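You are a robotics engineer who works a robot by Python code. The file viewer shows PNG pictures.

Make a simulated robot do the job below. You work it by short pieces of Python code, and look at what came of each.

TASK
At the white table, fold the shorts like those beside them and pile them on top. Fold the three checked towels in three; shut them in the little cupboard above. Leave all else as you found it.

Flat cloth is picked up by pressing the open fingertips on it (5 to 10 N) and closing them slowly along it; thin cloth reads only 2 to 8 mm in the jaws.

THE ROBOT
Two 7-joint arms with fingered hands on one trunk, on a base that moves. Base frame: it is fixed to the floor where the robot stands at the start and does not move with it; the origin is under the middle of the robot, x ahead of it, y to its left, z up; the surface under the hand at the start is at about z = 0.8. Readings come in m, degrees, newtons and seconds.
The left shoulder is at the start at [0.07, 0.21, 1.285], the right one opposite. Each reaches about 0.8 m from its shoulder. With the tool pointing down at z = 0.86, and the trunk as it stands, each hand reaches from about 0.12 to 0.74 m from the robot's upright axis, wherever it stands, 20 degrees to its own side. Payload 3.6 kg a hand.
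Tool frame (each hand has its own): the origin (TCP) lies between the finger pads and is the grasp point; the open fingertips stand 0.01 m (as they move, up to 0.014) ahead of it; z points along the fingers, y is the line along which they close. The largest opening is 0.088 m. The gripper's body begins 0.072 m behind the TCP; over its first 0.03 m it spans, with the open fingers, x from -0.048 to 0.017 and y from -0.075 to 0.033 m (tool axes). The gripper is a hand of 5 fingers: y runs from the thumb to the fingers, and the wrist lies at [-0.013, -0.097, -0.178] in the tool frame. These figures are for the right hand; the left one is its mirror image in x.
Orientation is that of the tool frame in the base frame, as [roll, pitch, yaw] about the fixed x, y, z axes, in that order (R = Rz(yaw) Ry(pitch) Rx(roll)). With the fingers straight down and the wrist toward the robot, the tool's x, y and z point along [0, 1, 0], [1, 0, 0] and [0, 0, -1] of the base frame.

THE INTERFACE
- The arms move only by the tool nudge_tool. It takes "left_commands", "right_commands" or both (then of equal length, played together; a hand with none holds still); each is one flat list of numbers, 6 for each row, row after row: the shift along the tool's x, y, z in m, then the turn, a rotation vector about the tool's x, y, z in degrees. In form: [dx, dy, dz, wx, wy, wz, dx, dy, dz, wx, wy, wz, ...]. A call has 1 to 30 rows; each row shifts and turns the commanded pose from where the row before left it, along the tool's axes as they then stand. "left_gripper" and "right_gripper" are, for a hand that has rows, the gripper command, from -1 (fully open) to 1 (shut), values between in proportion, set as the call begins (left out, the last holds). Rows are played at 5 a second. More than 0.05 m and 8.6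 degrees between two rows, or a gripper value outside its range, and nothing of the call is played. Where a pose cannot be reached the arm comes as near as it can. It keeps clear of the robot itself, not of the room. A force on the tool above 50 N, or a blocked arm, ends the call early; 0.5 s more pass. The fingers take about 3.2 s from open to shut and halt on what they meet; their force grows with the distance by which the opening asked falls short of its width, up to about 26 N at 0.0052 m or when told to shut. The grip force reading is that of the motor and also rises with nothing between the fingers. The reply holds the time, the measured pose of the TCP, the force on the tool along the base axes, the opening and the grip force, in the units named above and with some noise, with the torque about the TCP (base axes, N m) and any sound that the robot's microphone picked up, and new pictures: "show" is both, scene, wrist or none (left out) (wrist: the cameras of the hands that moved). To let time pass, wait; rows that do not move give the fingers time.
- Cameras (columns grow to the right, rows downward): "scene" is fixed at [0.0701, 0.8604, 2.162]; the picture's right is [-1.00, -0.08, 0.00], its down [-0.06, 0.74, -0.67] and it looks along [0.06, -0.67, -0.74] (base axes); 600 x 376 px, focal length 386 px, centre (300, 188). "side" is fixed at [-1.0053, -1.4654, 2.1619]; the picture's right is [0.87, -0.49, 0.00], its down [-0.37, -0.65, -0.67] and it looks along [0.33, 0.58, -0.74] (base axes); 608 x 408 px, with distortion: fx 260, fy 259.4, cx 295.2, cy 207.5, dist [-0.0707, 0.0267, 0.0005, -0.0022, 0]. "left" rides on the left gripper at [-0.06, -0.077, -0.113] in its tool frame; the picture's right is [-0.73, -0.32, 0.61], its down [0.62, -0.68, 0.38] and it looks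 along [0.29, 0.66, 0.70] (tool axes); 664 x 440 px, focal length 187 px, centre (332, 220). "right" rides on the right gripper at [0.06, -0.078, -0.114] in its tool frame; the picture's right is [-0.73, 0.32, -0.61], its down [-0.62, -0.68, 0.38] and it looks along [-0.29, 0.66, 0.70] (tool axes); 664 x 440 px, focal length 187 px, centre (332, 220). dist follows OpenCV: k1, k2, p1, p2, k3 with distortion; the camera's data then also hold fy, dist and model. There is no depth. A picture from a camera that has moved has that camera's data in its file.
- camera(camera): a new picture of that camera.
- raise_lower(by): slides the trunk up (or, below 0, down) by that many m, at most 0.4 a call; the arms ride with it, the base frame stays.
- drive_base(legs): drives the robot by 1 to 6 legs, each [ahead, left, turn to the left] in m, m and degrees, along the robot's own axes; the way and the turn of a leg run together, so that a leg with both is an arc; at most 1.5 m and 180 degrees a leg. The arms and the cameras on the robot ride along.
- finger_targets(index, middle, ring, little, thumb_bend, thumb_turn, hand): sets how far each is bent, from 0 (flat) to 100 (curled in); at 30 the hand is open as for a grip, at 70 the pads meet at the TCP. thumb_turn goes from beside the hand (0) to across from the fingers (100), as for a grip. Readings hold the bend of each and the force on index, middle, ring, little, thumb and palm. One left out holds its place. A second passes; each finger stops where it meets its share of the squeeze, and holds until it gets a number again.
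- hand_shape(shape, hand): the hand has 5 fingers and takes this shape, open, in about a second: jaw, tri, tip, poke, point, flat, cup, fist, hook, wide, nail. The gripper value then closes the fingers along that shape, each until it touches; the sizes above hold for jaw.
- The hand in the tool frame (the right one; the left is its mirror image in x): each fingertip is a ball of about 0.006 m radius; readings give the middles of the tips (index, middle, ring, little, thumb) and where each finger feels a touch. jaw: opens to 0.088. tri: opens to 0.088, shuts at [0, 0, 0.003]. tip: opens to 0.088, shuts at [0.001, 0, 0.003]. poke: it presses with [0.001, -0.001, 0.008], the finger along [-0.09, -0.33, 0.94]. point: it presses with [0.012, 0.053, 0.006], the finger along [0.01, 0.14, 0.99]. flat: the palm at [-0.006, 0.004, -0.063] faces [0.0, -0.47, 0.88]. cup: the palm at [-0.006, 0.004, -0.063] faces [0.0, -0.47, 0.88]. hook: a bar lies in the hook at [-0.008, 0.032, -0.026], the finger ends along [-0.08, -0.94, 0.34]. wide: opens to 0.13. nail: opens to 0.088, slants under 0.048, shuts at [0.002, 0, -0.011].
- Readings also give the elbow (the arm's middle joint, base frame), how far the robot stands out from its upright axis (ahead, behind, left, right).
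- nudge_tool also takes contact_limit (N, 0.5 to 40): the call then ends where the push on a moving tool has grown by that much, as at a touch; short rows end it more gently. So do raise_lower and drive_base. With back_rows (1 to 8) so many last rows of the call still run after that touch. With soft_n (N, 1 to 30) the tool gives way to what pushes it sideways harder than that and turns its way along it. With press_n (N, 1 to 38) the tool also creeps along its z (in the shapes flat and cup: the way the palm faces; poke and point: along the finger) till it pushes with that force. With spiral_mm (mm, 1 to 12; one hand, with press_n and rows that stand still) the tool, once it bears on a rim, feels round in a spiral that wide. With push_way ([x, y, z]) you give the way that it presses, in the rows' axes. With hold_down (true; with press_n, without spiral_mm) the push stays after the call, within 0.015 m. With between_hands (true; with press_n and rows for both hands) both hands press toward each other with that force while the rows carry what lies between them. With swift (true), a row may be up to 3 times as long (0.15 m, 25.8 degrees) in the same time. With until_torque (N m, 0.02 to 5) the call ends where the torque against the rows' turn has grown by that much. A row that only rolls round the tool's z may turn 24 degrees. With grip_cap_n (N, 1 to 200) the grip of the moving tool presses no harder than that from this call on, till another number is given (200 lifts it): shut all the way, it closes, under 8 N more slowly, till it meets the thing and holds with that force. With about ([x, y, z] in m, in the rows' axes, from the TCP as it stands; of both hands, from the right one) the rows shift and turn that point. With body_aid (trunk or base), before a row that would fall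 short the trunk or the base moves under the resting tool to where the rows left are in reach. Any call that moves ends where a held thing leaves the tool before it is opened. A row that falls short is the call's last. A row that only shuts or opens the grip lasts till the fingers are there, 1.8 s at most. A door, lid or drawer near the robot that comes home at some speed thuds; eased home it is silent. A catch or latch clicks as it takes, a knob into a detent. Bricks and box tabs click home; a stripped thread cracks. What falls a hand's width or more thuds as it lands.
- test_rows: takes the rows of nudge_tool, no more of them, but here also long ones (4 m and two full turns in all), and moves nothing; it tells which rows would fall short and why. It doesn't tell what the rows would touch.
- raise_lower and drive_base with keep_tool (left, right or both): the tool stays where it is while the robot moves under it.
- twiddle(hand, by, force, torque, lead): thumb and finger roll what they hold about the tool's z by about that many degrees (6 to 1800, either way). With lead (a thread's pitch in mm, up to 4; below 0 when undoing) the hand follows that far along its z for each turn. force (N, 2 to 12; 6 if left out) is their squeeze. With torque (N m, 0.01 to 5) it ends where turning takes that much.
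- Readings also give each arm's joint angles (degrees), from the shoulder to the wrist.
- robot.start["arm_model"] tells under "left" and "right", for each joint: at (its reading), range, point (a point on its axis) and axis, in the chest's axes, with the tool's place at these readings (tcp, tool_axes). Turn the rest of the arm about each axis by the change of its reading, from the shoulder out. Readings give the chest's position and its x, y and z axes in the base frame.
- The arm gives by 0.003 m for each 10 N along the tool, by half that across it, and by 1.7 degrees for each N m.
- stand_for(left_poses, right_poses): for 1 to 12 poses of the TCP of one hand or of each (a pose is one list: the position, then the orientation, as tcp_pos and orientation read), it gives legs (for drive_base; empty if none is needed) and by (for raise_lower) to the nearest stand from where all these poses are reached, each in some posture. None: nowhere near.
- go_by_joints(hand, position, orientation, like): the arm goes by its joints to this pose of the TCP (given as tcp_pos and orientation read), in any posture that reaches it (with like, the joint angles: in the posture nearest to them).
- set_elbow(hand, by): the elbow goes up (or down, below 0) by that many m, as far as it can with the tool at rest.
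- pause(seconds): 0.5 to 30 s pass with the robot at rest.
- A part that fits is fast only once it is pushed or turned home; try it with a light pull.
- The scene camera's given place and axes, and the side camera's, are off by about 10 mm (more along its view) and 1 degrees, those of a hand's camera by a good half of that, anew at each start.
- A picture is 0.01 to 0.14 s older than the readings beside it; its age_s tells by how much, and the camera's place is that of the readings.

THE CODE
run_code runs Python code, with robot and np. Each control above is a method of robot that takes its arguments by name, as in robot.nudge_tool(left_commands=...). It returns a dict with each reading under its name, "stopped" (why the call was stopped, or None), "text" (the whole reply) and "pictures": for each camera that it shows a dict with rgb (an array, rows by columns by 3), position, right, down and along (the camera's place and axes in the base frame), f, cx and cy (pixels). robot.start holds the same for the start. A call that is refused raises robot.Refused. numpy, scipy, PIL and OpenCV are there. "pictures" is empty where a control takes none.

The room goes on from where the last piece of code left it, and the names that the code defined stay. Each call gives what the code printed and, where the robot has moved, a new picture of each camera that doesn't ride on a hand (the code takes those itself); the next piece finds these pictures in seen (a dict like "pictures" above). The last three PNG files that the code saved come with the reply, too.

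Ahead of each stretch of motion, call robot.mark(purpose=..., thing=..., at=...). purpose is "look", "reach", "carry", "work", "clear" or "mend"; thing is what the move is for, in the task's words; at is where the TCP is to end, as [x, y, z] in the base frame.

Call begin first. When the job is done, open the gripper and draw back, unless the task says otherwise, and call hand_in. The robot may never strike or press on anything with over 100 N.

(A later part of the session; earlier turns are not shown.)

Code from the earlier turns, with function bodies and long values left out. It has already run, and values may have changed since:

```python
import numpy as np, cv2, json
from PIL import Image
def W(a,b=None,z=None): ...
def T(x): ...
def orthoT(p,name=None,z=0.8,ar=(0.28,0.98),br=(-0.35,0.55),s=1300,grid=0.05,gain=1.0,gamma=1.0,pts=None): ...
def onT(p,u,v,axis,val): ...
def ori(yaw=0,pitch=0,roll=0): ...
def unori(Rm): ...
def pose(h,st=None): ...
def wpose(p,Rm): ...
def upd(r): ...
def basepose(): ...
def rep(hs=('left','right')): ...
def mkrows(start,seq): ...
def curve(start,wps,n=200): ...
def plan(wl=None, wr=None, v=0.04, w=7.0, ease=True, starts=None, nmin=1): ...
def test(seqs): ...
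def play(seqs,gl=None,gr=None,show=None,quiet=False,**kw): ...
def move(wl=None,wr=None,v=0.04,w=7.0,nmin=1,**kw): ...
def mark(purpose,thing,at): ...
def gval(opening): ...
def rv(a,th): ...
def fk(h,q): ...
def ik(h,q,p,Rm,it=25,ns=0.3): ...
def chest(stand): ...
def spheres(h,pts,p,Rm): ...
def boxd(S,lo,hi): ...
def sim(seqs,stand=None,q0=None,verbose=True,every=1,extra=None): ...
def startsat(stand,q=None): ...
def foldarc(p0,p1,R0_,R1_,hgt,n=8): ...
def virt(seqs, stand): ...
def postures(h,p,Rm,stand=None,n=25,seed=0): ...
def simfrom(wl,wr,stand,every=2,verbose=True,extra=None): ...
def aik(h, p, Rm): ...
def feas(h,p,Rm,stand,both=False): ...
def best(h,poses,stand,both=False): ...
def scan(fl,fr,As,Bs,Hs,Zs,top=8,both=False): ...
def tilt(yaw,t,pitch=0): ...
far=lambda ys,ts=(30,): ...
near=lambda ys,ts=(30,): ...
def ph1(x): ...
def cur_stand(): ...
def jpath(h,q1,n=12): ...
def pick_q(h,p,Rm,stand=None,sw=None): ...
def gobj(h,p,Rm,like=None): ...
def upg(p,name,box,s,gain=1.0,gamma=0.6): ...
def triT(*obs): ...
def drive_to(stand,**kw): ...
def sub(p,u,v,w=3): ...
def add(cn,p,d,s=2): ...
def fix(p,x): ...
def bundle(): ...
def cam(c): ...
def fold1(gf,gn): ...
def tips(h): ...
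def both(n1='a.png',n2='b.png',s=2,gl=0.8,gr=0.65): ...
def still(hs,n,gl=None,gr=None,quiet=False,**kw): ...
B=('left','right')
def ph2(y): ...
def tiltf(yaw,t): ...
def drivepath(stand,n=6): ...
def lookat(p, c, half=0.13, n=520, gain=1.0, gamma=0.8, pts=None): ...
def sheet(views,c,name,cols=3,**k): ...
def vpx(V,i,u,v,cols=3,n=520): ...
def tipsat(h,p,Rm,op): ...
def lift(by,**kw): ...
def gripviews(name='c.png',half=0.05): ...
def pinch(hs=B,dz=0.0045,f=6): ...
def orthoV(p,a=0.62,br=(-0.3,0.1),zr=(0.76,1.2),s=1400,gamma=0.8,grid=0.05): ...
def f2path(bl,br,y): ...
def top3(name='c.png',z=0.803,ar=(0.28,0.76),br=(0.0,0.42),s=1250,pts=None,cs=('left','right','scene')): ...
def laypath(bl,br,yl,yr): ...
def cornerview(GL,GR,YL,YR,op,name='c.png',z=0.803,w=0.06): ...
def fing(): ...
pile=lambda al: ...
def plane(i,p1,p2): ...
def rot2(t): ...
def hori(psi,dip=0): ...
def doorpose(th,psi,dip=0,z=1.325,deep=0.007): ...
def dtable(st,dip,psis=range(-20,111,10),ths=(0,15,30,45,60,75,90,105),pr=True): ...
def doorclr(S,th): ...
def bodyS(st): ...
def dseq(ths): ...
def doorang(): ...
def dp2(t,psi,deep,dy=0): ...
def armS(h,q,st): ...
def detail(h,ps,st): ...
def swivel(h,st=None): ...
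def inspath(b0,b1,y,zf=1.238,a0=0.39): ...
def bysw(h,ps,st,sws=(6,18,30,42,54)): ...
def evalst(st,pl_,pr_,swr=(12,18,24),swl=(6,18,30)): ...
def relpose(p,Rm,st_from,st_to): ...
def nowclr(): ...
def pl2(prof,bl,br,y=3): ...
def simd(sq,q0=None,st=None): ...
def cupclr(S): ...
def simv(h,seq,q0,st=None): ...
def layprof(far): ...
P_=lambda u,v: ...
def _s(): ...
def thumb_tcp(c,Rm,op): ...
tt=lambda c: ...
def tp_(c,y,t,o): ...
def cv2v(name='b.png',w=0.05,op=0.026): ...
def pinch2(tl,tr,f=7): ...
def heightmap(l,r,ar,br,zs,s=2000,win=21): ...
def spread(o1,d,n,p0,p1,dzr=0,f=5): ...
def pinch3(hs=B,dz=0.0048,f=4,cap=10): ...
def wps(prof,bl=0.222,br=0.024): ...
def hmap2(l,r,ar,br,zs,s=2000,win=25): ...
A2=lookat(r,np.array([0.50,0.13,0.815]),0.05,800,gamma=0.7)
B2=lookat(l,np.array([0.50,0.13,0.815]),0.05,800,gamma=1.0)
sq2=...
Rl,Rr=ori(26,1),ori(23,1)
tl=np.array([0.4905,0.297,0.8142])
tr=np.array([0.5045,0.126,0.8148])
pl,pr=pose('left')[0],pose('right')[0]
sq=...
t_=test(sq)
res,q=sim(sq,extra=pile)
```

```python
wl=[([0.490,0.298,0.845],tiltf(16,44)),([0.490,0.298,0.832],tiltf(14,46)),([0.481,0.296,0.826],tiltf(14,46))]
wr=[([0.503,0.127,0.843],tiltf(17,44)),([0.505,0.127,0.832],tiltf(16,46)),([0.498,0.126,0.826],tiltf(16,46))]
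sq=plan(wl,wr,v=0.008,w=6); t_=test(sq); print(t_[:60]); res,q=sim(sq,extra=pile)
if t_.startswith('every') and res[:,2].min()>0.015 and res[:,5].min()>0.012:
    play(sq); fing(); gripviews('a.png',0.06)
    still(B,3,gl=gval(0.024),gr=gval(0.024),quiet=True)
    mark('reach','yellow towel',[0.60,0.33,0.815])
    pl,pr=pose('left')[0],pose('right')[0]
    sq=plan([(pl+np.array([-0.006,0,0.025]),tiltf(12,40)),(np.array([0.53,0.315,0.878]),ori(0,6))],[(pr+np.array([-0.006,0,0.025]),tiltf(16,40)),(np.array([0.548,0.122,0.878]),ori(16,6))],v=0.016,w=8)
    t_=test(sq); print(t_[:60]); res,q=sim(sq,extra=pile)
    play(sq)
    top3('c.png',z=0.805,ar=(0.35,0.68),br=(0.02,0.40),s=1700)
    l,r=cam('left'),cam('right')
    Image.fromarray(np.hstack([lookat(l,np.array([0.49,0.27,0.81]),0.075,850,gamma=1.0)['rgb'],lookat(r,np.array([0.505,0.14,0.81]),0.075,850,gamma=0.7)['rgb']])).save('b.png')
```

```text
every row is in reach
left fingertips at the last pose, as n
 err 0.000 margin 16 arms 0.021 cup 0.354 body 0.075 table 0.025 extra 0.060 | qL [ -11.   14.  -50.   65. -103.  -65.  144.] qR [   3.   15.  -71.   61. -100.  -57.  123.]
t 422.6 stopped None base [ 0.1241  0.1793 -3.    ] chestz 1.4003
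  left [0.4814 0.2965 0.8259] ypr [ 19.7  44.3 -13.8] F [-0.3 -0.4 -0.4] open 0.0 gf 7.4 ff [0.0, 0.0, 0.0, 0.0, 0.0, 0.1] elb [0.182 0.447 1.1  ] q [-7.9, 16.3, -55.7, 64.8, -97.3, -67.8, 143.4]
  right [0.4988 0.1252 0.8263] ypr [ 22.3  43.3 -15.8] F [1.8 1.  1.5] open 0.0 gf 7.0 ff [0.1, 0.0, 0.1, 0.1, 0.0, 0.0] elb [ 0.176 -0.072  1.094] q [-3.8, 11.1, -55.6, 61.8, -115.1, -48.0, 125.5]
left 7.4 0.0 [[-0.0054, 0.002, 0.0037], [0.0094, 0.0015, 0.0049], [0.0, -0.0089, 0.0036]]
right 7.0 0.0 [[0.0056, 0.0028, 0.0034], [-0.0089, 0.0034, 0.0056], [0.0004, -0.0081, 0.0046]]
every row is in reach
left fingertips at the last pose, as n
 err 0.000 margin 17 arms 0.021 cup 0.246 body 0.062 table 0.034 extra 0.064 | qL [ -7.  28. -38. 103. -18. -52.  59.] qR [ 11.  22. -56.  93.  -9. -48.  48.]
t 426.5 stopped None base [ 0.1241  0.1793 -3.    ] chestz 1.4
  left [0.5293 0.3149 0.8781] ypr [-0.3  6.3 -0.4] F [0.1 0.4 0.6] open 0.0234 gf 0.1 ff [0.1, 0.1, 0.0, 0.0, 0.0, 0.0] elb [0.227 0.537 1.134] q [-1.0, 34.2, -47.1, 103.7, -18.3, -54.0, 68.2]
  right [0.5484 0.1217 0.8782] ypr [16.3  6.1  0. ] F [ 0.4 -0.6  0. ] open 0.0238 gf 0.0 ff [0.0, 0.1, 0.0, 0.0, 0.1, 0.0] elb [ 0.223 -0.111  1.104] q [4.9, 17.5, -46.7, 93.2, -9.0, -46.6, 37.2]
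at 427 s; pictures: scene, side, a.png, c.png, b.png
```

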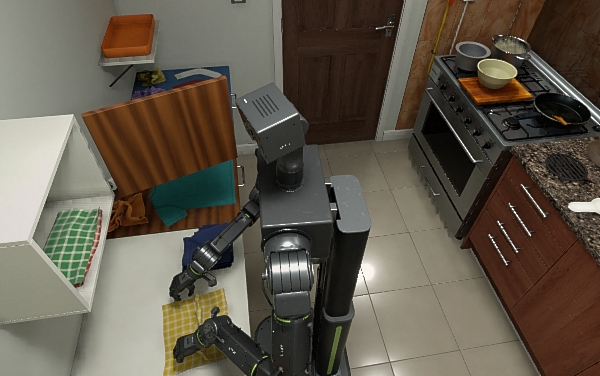

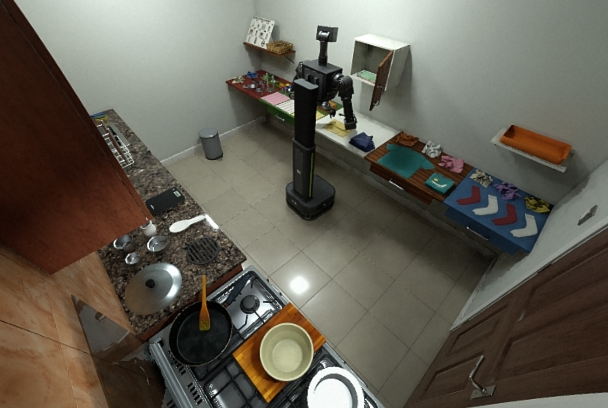

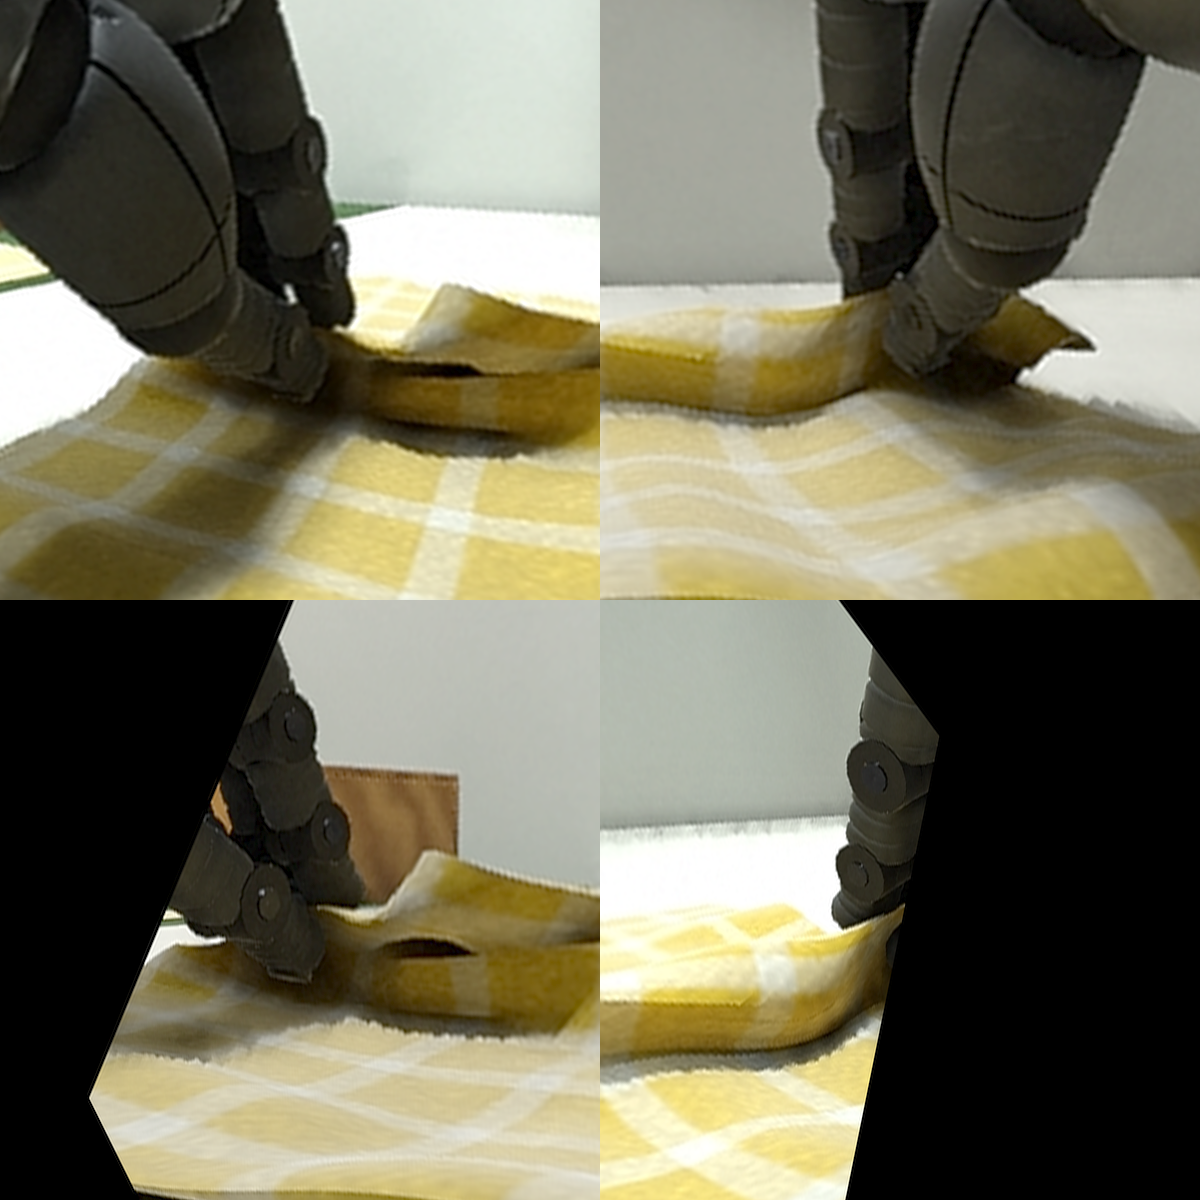

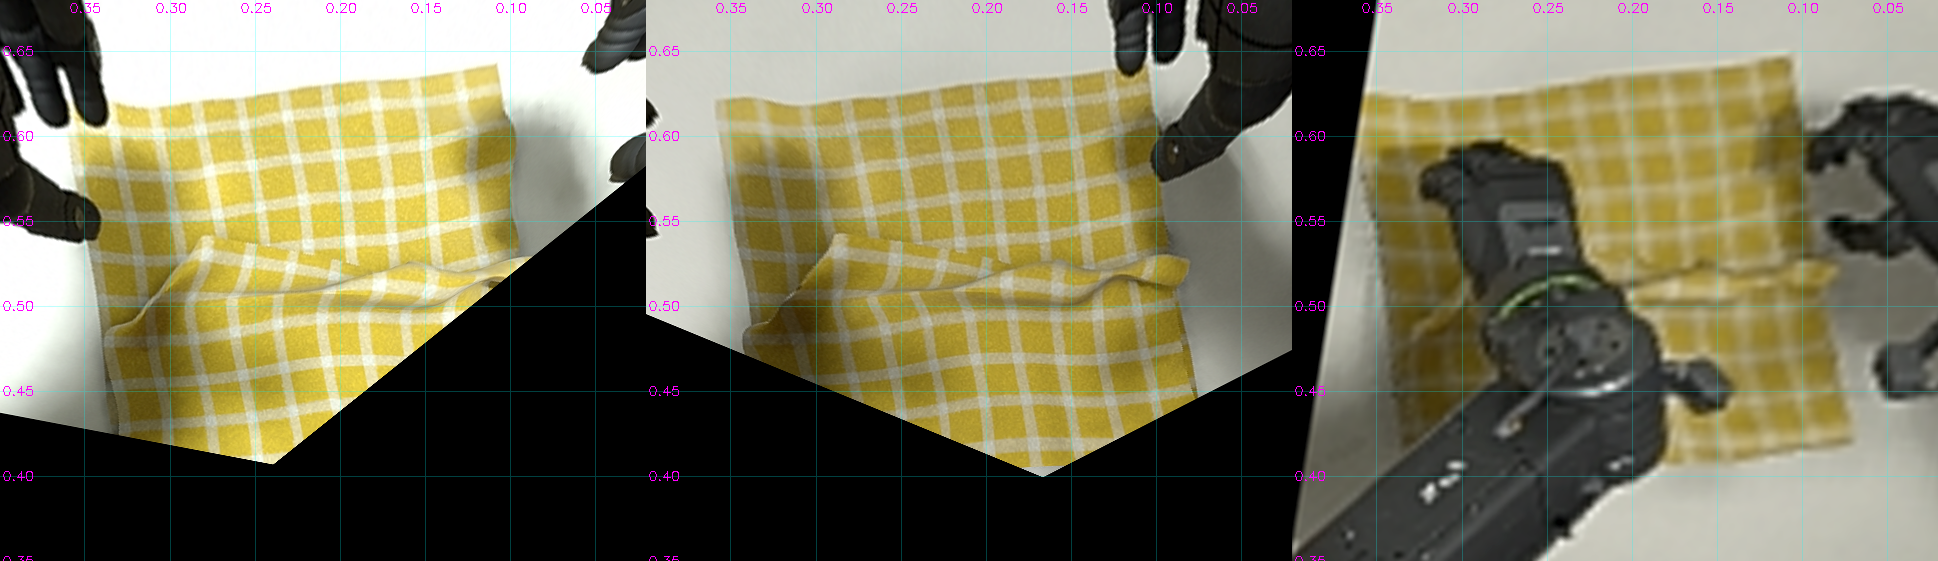

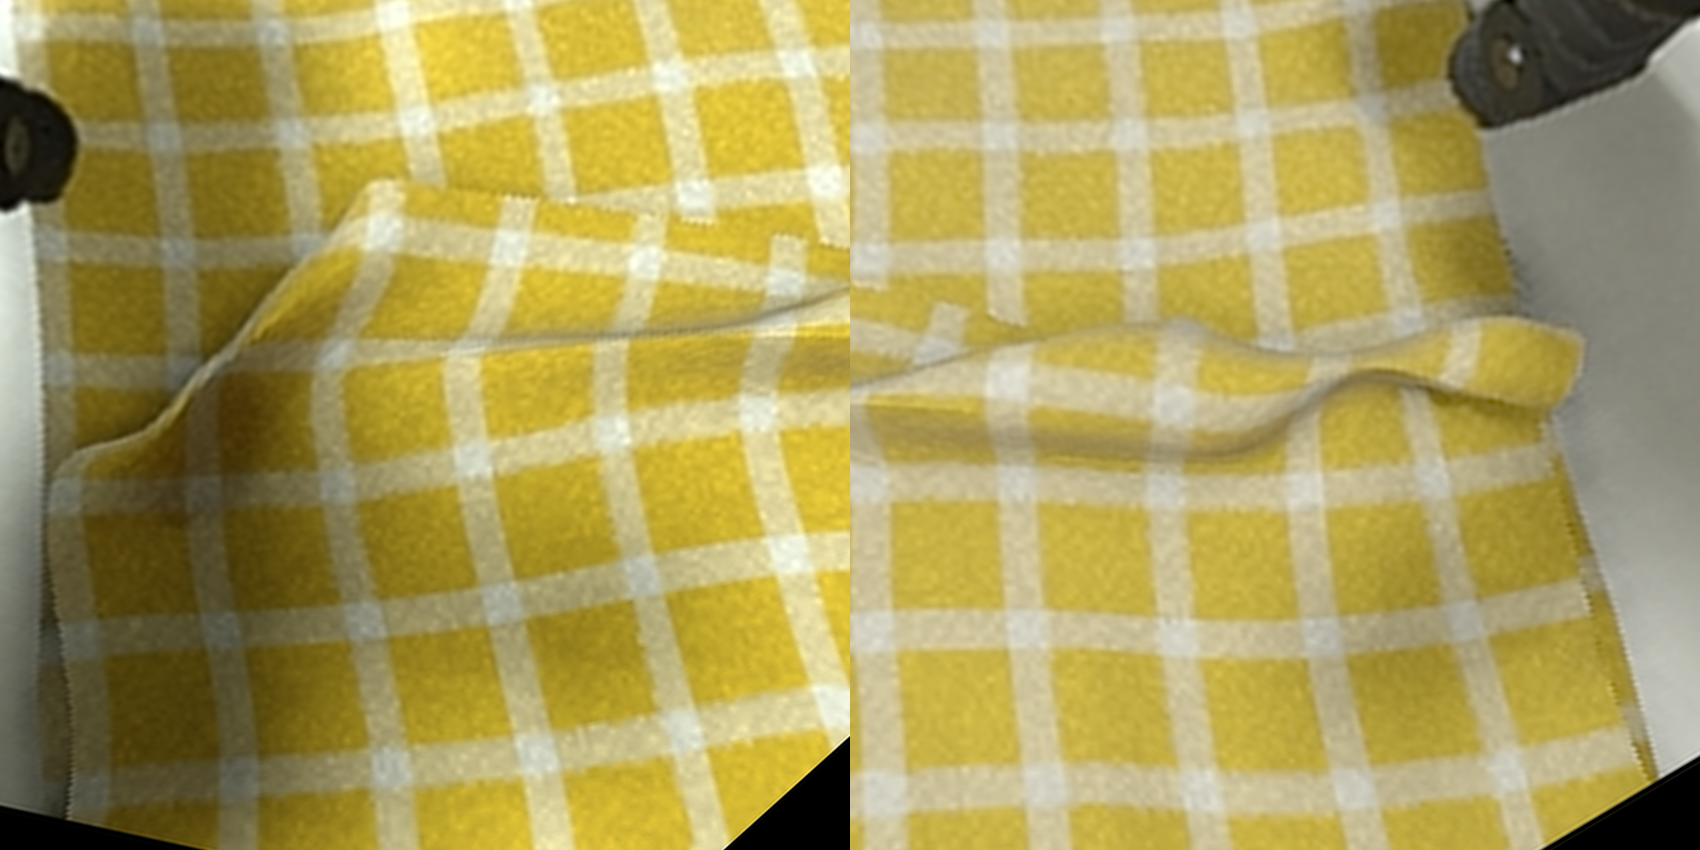

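```python
rep(B); fing()
l,r,s=cam('left'),cam('right'),cam('scene')
A=lookat(r,np.array([0.50,0.295,0.815]),0.05,800,gamma=0.6); Bq=lookat(l,np.array([0.50,0.295,0.815]),0.05,800,gamma=0.8)
A2=lookat(r,np.array([0.505,0.15,0.815]),0.06,800,gamma=0.7); B2=lookat(l,np.array([0.505,0.15,0.815]),0.06,800,gamma=1.0)
Image.fromarray(np.hstack([A['rgb'],Bq['rgb']])).save('a.png')
Image.fromarray(np.hstack([A2['rgb'],B2['rgb']])).save('b.png')
Image.fromarray(lookat(s,np.array([0.5,0.2,0.81]),0.16,900)['rgb']).save('c.png')
H,Sc=hmap2(l,r,(0.40,0.56),(0.07,0.36),np.arange(0.797,0.84,0.001),s=2000)
for b_ in (0.325,0.31,0.295,0.28,0.26,0.24,0.21,0.18,0.15,0.12):
    j=int((0.36-b_)*2000)
    print(b_,[ (int(round((H[int((0.56-a_)*2000),j]-0.8)*1000)) if Sc[int((0.56-a_)*2000),j]>0.7 else None) for a_ in np.arange(0.43,0.545,0.01)])
```

```text
t 426.5 stopped None base [ 0.1241  0.1793 -3.    ] chestz 1.4
  left [0.5293 0.3149 0.8781] ypr [-0.3  6.3 -0.4] F [0.1 0.4 0.6] open 0.0234 gf 0.1 ff [0.1, 0.1, 0.0, 0.0, 0.0, 0.0] elb [0.227 0.537 1.134] q [-1.0, 34.2, -47.1, 103.7, -18.3, -54.0, 68.2]
  right [0.5484 0.1217 0.8782] ypr [16.3  6.1  0. ] F [ 0.4 -0.6  0. ] open 0.0238 gf 0.0 ff [0.0, 0.1, 0.0, 0.0, 0.1, 0.0] elb [ 0.223 -0.111  1.104] q [4.9, 17.5, -46.7, 93.2, -9.0, -46.6, 37.2]
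left 0.1 0.0234 [[-0.0043, 0.0182, 0.0033], [0.0097, 0.0181, 0.0037], [0.0, -0.0191, 0.0018]]
right 0.0 0.0238 [[0.0047, 0.0177, 0.0037], [-0.0087, 0.0183, 0.0032], [0.0003, -0.0195, 0.0028]]
0.325 [None, None, None, None, None, None, None, None, None, -1, -2, -2]
0.31 [None, None, None, None, 3, 4, None, None, None, None, None, -1]
0.295 [None, None, None, None, 0, 0, 0, 3, None, 14, 36, 36]
0.28 [None, None, 0, 0, 0, 1, 1, 4, 8, 16, 36, 36]
0.26 [None, None, 0, 36, 0, 0, 2, None, None, 4, 5, 37]
0.24 [None, 4, 0, 12, 36, 1, 3, None, None, 1, -3, -2]
0.21 [None, None, 1, 1, 37, 2, 2, None, None, 35, 35, 35]
0.18 [None, None, None, 1, 1, 1, 2, None, 21, 34, 35, 35]
0.15 [None, None, None, None, None, None, -1, None, 22, None, 1, 0]
0.12 [None, None, None, None, None, None, None, None, None, None, 3, 1]
at 427 s; pictures: a.png, b.png, c.png
```

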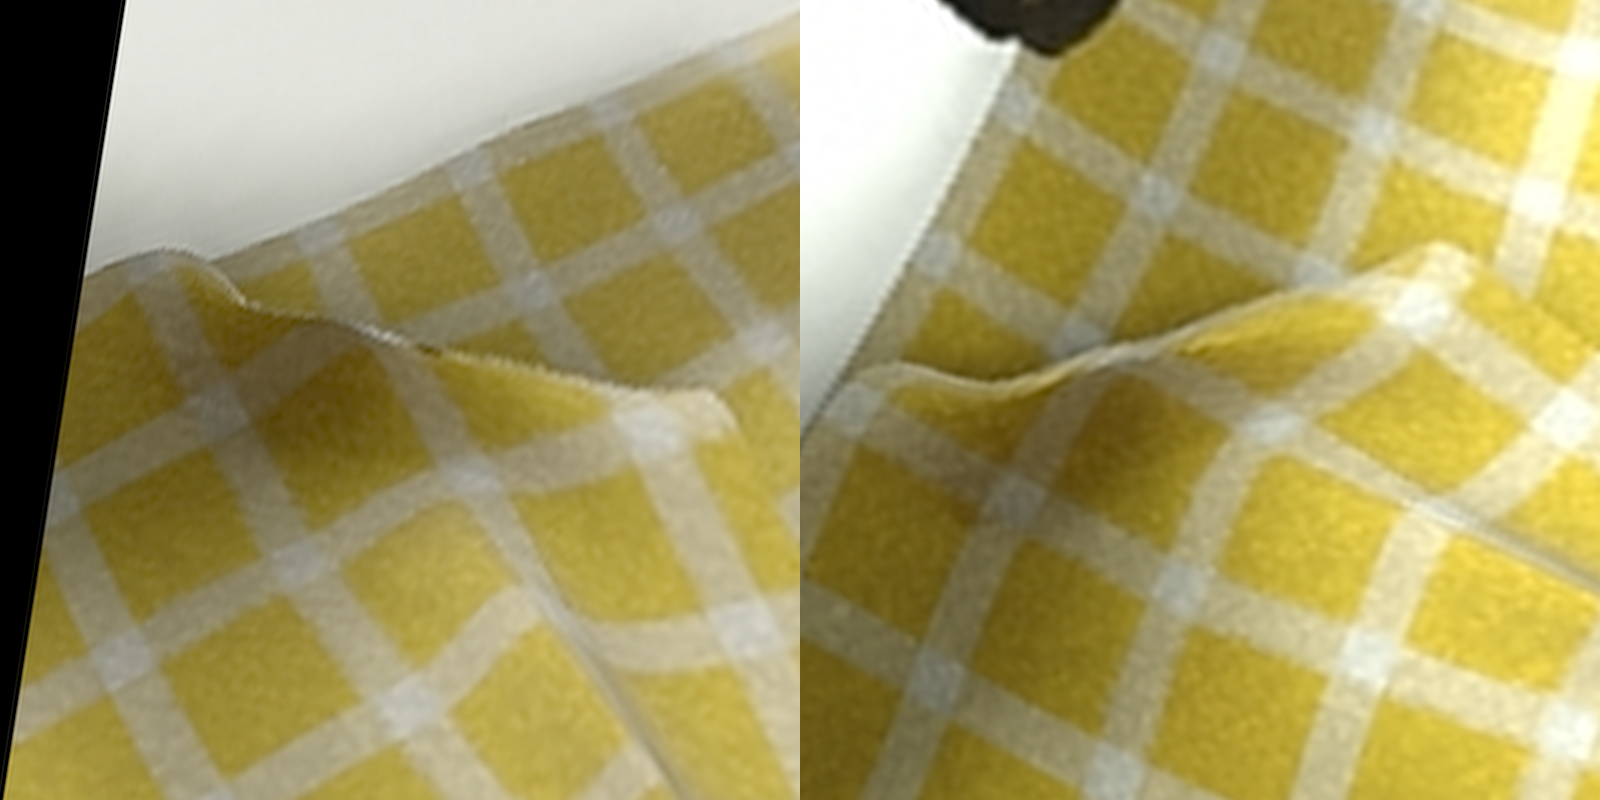

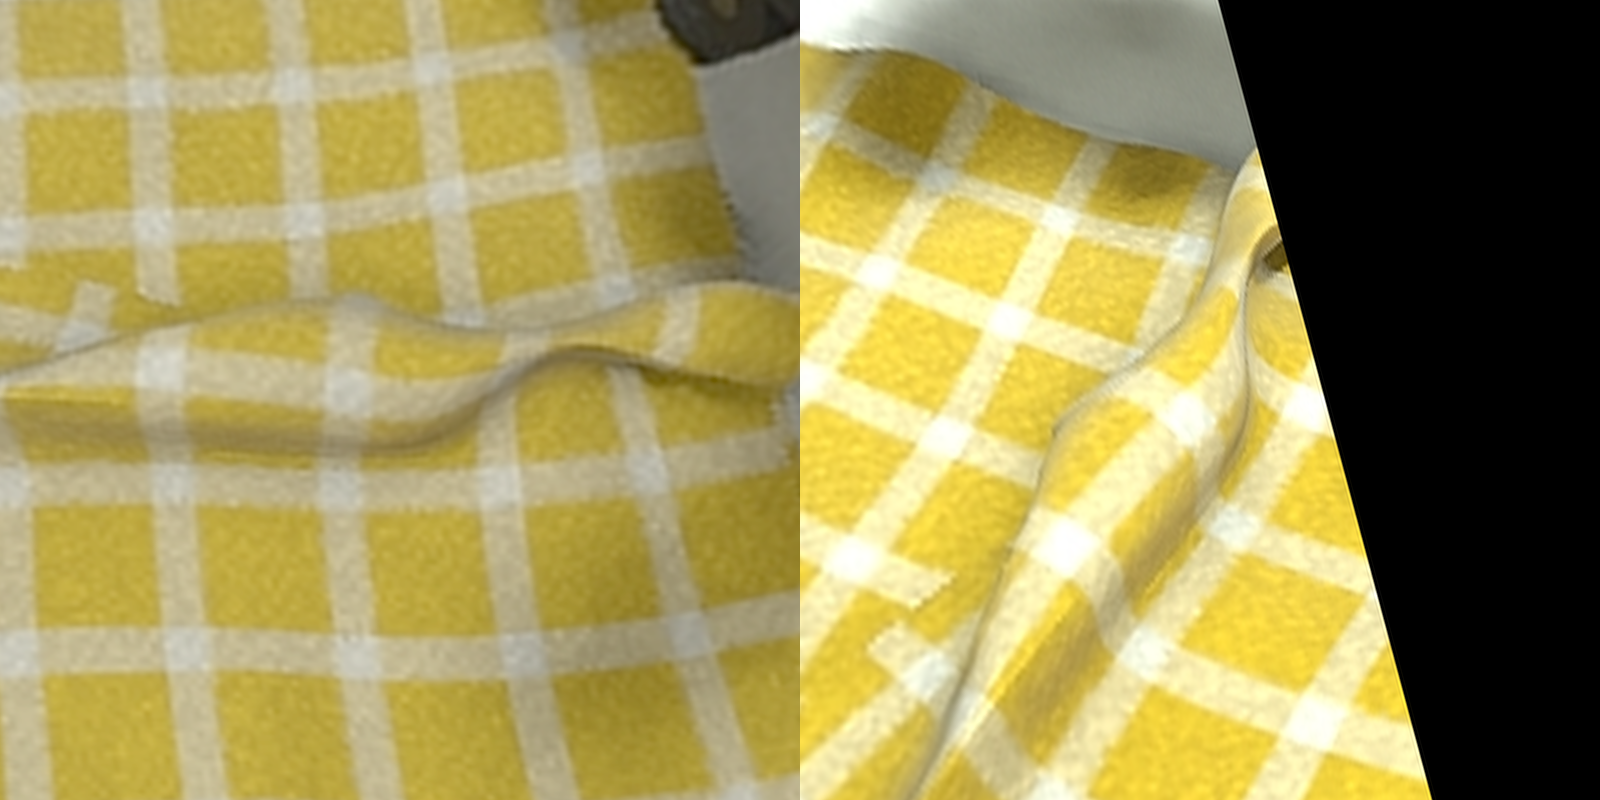

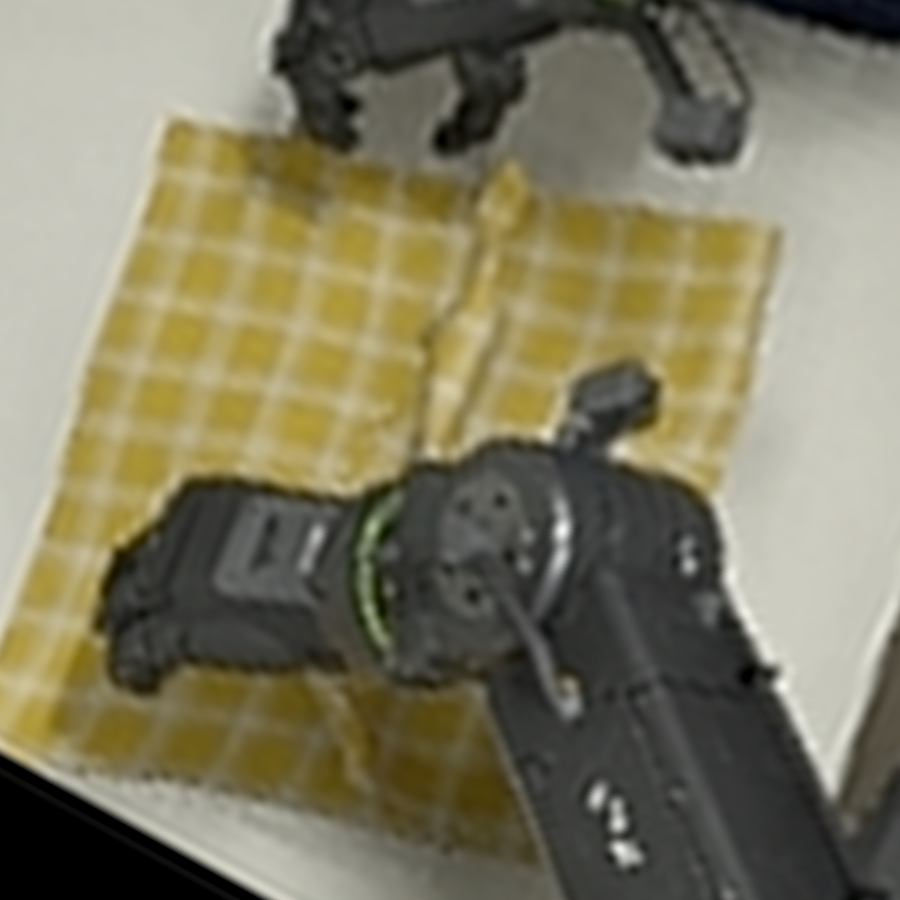

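```python
mark('mend','yellow towel',[0.60,0.331,0.817])
Rl,Rr=ori(0,1),ori(13,1)
tl=np.array([0.600,0.331,0.83]); tr=np.array([0.620,0.127,0.83])
sq=plan([(np.array([0.575,0.326,0.862]),ori(0,3)),(tl,Rl)],[(np.array([0.595,0.125,0.862]),ori(14,3)),(tr,Rr)],v=0.022); t_=test(sq); print(t_[:60]); res,q=sim(sq,extra=pile)
if t_.startswith('every') and res[:,2].min()>0.015:
    play(sq,gl=gval(0.034),gr=gval(0.034),grip_cap_n=8)
    cv2v('b.png',w=0.05,op=0.034)
```

```text
every row is in reach
left fingertips at the last pose, as n
 err 0.000 margin 28 arms 0.063 cup 0.209 body 0.065 table 0.089 extra 0.088 | qL [ 10.  27. -45.  81.  -5. -45.  57.] qR [ 22.  10. -55.  64.  -1. -40.  43.]
t 428.2 stopped None base [ 0.1241  0.1793 -3.    ] chestz 1.3999
  left [0.6006 0.3314 0.8298] ypr [0.1 0.8 0.2] F [ 0.5 -0.3  1.2] open 0.0333 gf 0.1 ff [0.1, 0.0, 0.1, 0.1, 0.0, 0.0] elb [0.29  0.506 1.131] q [12.6, 28.5, -49.1, 80.9, -5.0, -45.4, 60.7]
  right [0.6196 0.1272 0.8298] ypr [12.9  0.7 -0. ] F [ 0.3 -0.5  0.2] open 0.0333 gf 0.0 ff [0.0, 0.0, 0.0, 0.0, 0.1, 0.0] elb [ 0.296 -0.057  1.115] q [18.3, 6.7, -46.0, 64.6, -2.9, -40.1, 34.7]
at 428 s; pictures: scene, side, b.png
```

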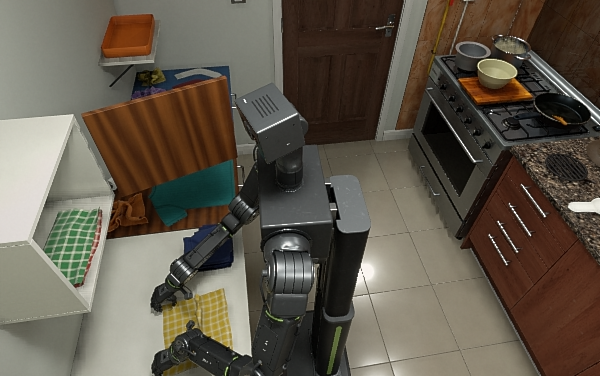

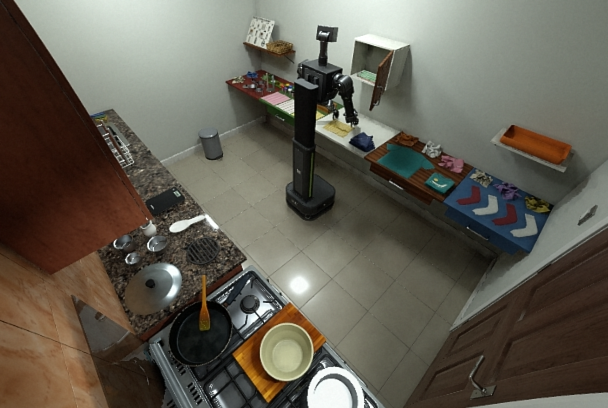

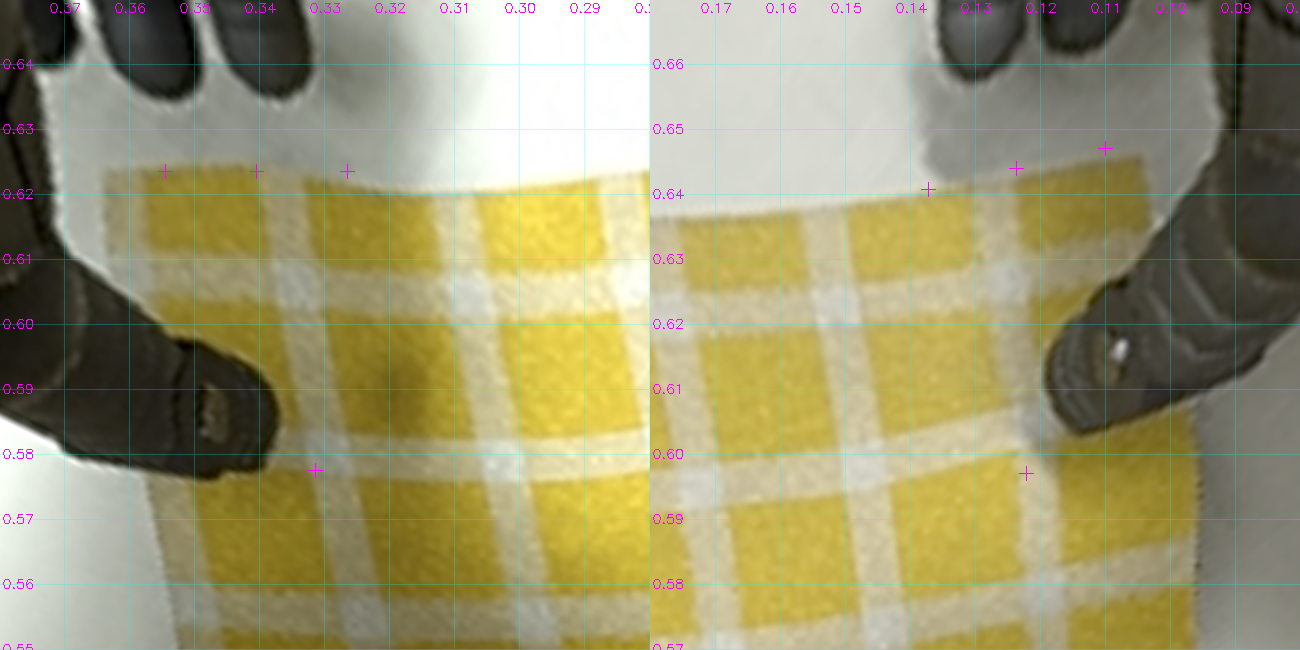

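```python
tl=np.array([0.599,0.333,0.817]); tr=np.array([0.618,0.126,0.817])
move([(tl,Rl)],[(tr,Rr)],v=0.008,quiet=True)
pinch2(tl-[0,0,0.0055],tr-[0,0,0.0055],f=6)
pl,pr=pose('left')[0],pose('right')[0]
move([(pl+np.array([-0.002,-0.004,0.04]),tiltf(-1,6))],[(pr+np.array([-0.005,-0.001,0.04]),tiltf(12,6))],v=0.014); fing()
gripviews('b.png',0.05)
```

```text
[('left', np.float64(0.8119), 1.0), ('right', np.float64(0.8095), 12.9)]
t 433.2 stopped None base [ 0.1241  0.1793 -3.    ] chestz 1.3999
  left [0.5993 0.3322 0.812 ] ypr [0.1 0.9 0.2] F [-0.2 -1.5  5.5] open 0.0 gf 8.0 ff [0.0, 0.0, 0.0, 0.1, 0.1, 0.1] elb [0.291 0.496 1.127] q [12.6, 26.5, -48.9, 75.9, -6.7, -41.9, 61.3]
  right [0.618  0.1274 0.8107] ypr [12.9  1.2  0.2] F [-0.4 -0.1  4.4] open 0.0 gf 8.0 ff [0.0, 0.1, 0.0, 0.0, 0.0, 0.1] elb [ 0.299 -0.048  1.115] q [18.8, 4.8, -45.6, 58.3, -4.6, -35.1, 35.4]
left 8.0 0.0 [[-0.0048, 0.0018, 0.0031], [0.0108, -0.0009, 0.0034], [0.0001, -0.0098, 0.0031]]
right 8.0 0.0 [[0.0059, 0.0023, 0.0033], [-0.0108, -0.0002, 0.0036], [0.0002, -0.0086, 0.0033]]
t 434.8 stopped None base [ 0.1241  0.1793 -3.    ] chestz 1.3999
  left [0.5969 0.3286 0.8495] ypr [-1.   6.  -0.3] F [ 1.  -0.2 -0.6] open 0.0 gf 7.7 ff [0.0, 0.0, 0.0, 0.0, 0.0, 0.0] elb [0.272 0.515 1.13 ] q [8.4, 29.9, -46.5, 87.0, -11.8, -44.5, 63.3]
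  right [0.6134 0.1254 0.849 ] ypr [11.9  5.9 -1.2] F [ 0.6 -0.2  0.1] open 0.0 gf 7.7 ff [0.0, 0.1, 0.1, 0.0, 0.1, 0.1] elb [ 0.27  -0.064  1.106] q [13.2, 8.0, -43.7, 73.0, -11.4, -40.7, 38.1]
left 7.7 0.0 [[-0.0046, 0.0029, 0.0033], [0.0108, -0.0009, 0.0034], [0.0001, -0.0082, 0.0031]]
right 7.7 0.0 [[0.0059, 0.0023, 0.0033], [-0.0108, -0.0002, 0.0036], [-0.0008, -0.0089, 0.0041]]
at 435 s; pictures: scene, side, b.png
```

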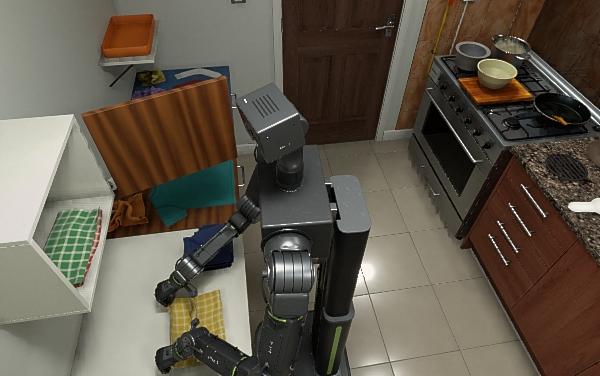

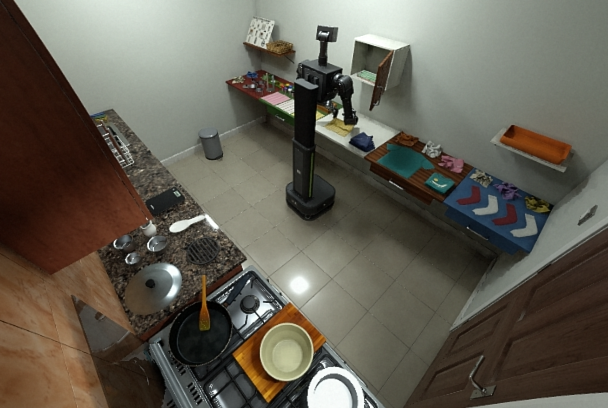

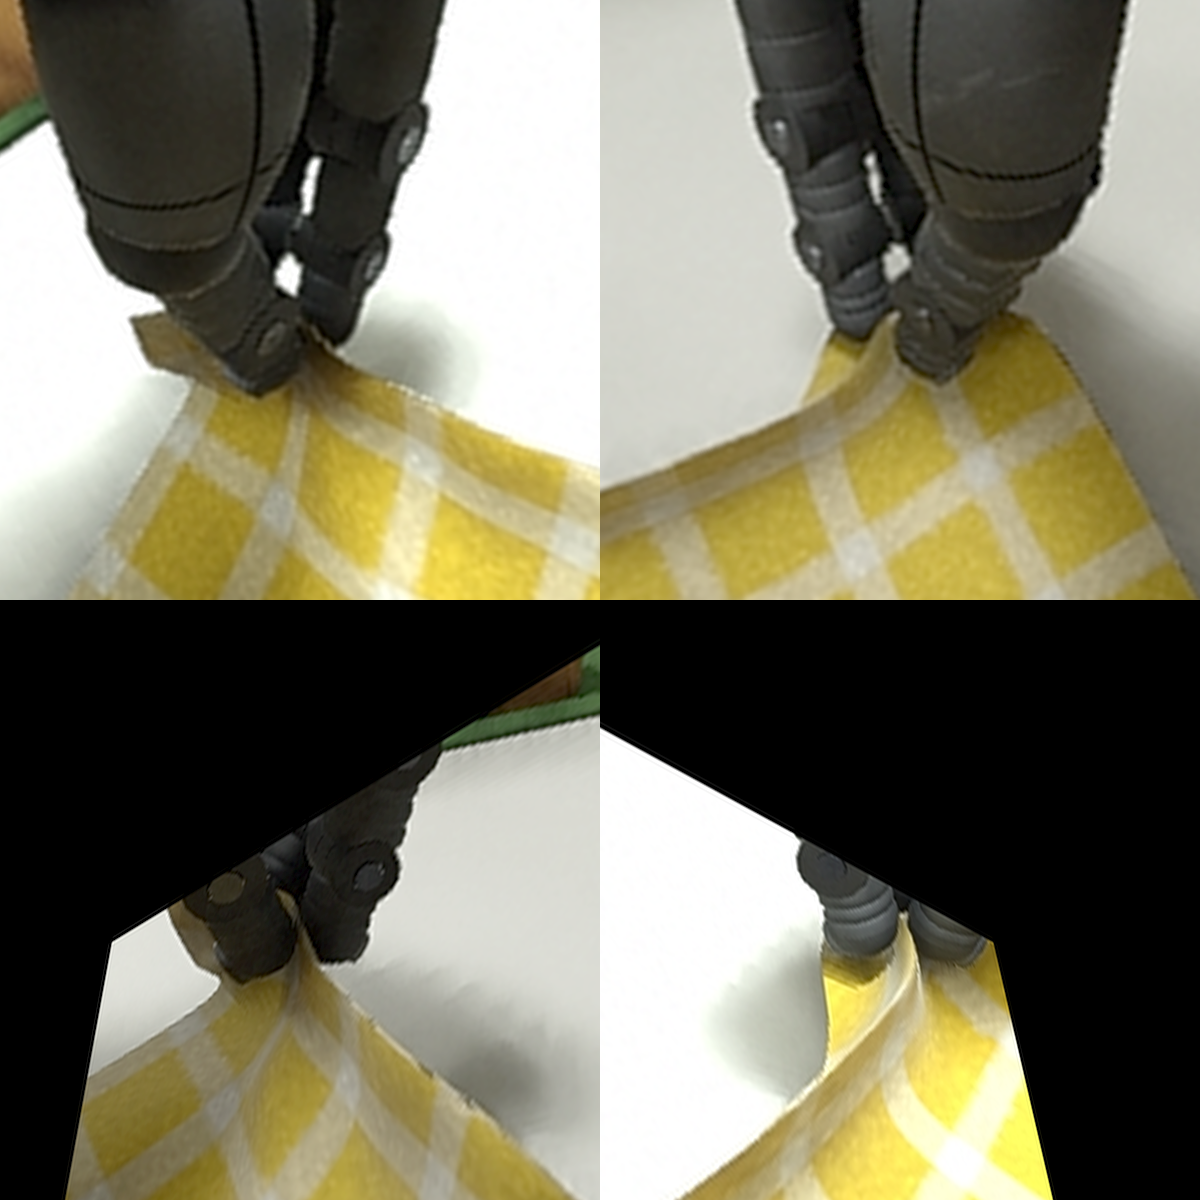

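```python
mark('mend','yellow towel',[0.643,0.29,1.178])
wl=[([0.598,0.315,0.93],tiltf(-5,18)),([0.618,0.298,1.06],tiltf(-8,35)),([0.643,0.29,1.178],tiltf(-8,48))]
wr=[([0.606,0.113,0.93],tiltf(10,18)),([0.62,0.096,1.06],tiltf(9,35)),([0.643,0.088,1.178],tiltf(9,48))]
sq=plan(wl,wr,v=0.026,w=6); t_=test(sq); print(t_[:60]); res,q=sim(sq,extra=pile); o,q=simd(sq)
print(np.round([np.linalg.norm(a[0]-b[0]) for a,b in zip(sq['left'],sq['right'])],3))
if t_.startswith('every') and res[:,2].min()>0.015 and o[:,[2,4,7,9]].min()>0.02:
    play(sq); fing(); nowclr()
    l,r,s,sd=cam('left'),cam('right'),cam('scene'),cam('side')
    Image.fromarray(np.hstack([orthoV(l,a=0.645,br=(0.0,0.38),zr=(0.88,1.22),s=1700,grid=0.05),orthoV(r,a=0.645,br=(0.0,0.38),zr=(0.88,1.22),s=1700,grid=0.05,gamma=0.65)])).save('c.png')
    Image.fromarray(np.hstack([lookat(s,np.array([0.64,0.19,1.0]),0.25,800)['rgb'],lookat(sd,np.array([0.64,0.19,1.0]),0.3,800,gamma=0.6)['rgb']])).save('a.png')
```

```text
every row is in reach
left fingertips at the last pose, as n
 err 0.000 margin 14 arms 0.063 cup 0.016 body 0.048 table 0.115 extra 0.097 | qL [  1.  23. -26. 130. -30. -49.  40.] qR [  8.  17. -35. 125. -31. -50.  37.]
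left err 0.000 margin 14 door 0.332 (elbow 0.520) cup 0.035
right err 0.000 margin 19 door 0.074 (elbow 0.074) cup 0.035
[0.203 0.203 0.202 0.202 0.202 0.202 0.202 0.202 0.202 0.202 0.202 0.202 0.202 0.202 0.202]
t 438.6 stopped None base [ 0.1241  0.1793 -3.    ] chestz 1.4001
  left [0.6424 0.2889 1.178 ] ypr [-12.   47.5   9.1] F [-2.1 -0.3 -0.5] open 0.0 gf 7.9 ff [0.0, 0.1, 0.1, 0.0, 0.0, 0.0] elb [0.283 0.546 1.151] q [10.9, 36.3, -39.9, 130.3, -33.8, -58.5, 57.1]
  right [0.6432 0.0881 1.1775] ypr [13.4 47.3 -9.8] F [2.1 1.  1. ] open 0.0 gf 8.1 ff [0.1, 0.0, 0.0, 0.1, 0.0, 0.1] elb [ 0.244 -0.114  1.109] q [8.2, 17.2, -35.7, 124.4, -30.9, -49.7, 37.3]
left 7.9 0.0 [[-0.0046, 0.0025, 0.004], [0.0108, -0.0009, 0.0034], [0.0001, -0.0082, 0.0031]]
right 8.1 0.0 [[0.0059, 0.0023, 0.0033], [-0.0108, -0.0002, 0.0036], [-0.0009, -0.0072, 0.004]]
door/cup/swivel {'left': (0.332, 0.035, 42.0), 'right': (0.071, 0.034, 24.0)}
at 439 s; pictures: scene, side, c.png, a.png
```

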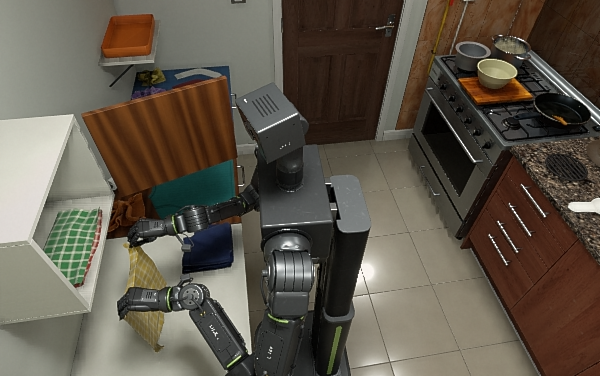

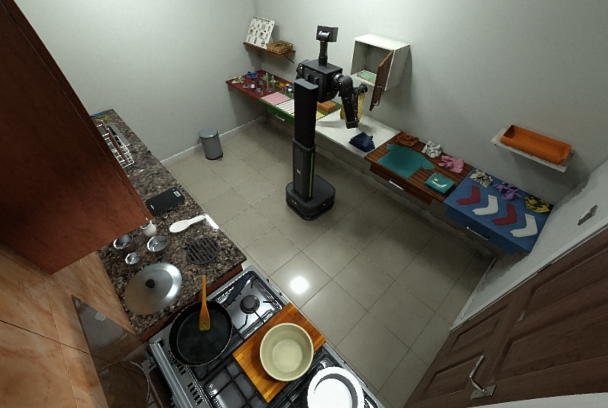

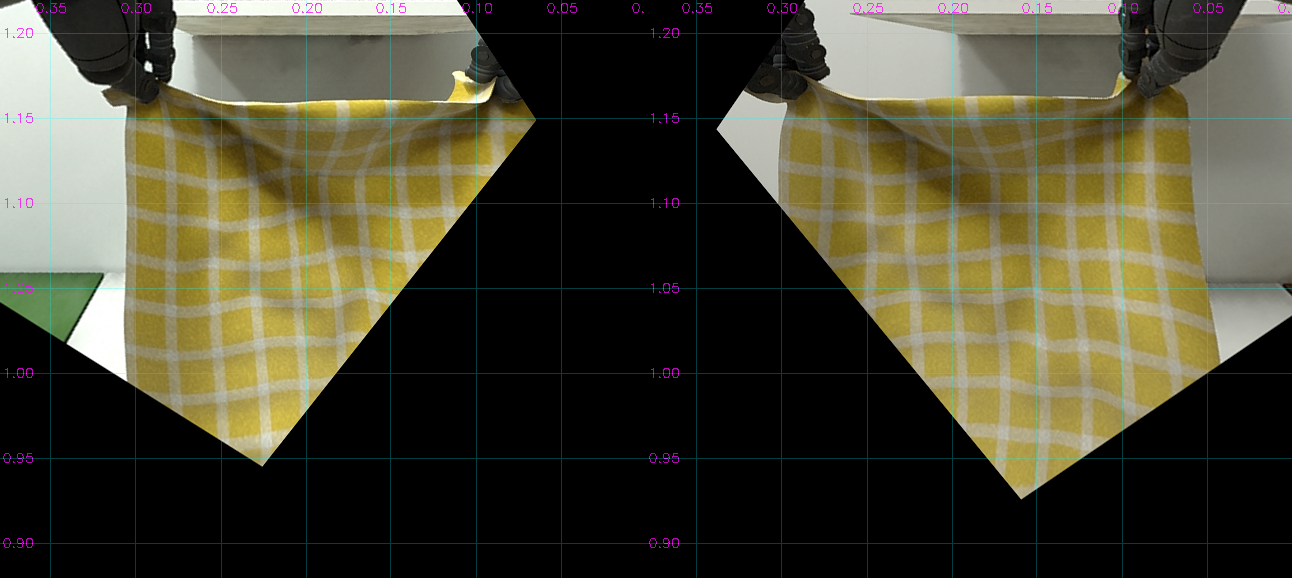

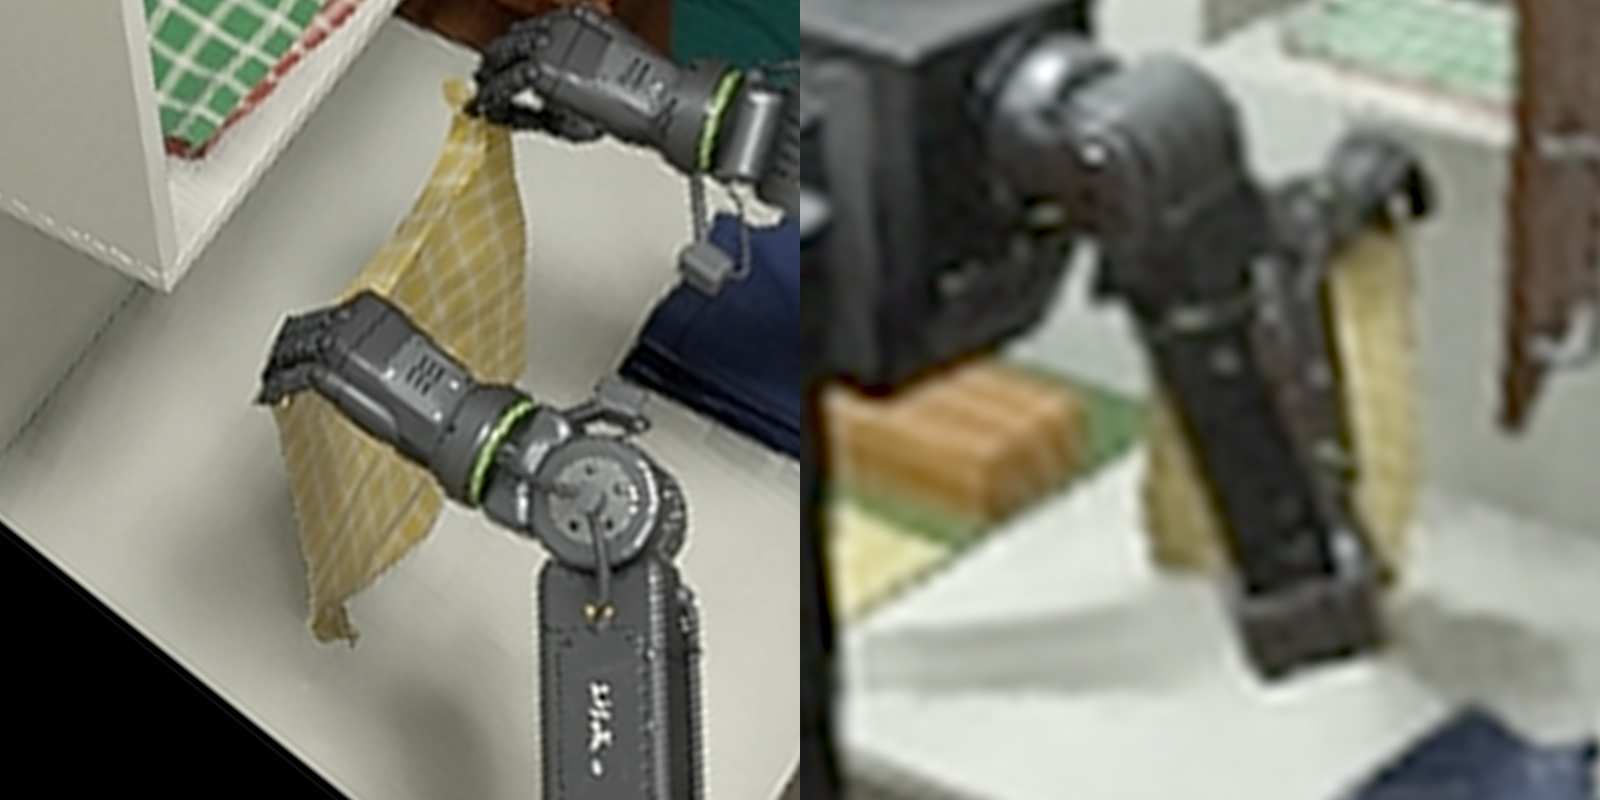

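```python
ims=[]
for k in range(2):
    s,sd=cam('scene'),cam('side')
    ims.append(np.hstack([lookat(s,np.array([0.635,0.27,0.84]),0.08,600,gamma=0.7)['rgb'],lookat(sd,np.array([0.635,0.22,0.85]),0.15,600,gamma=0.6)['rgb']]))
Image.fromarray(np.vstack(ims)).save('a.png')
gripviews('b.png',0.05)
```

```text
at 441 s; pictures: a.png, b.png
```

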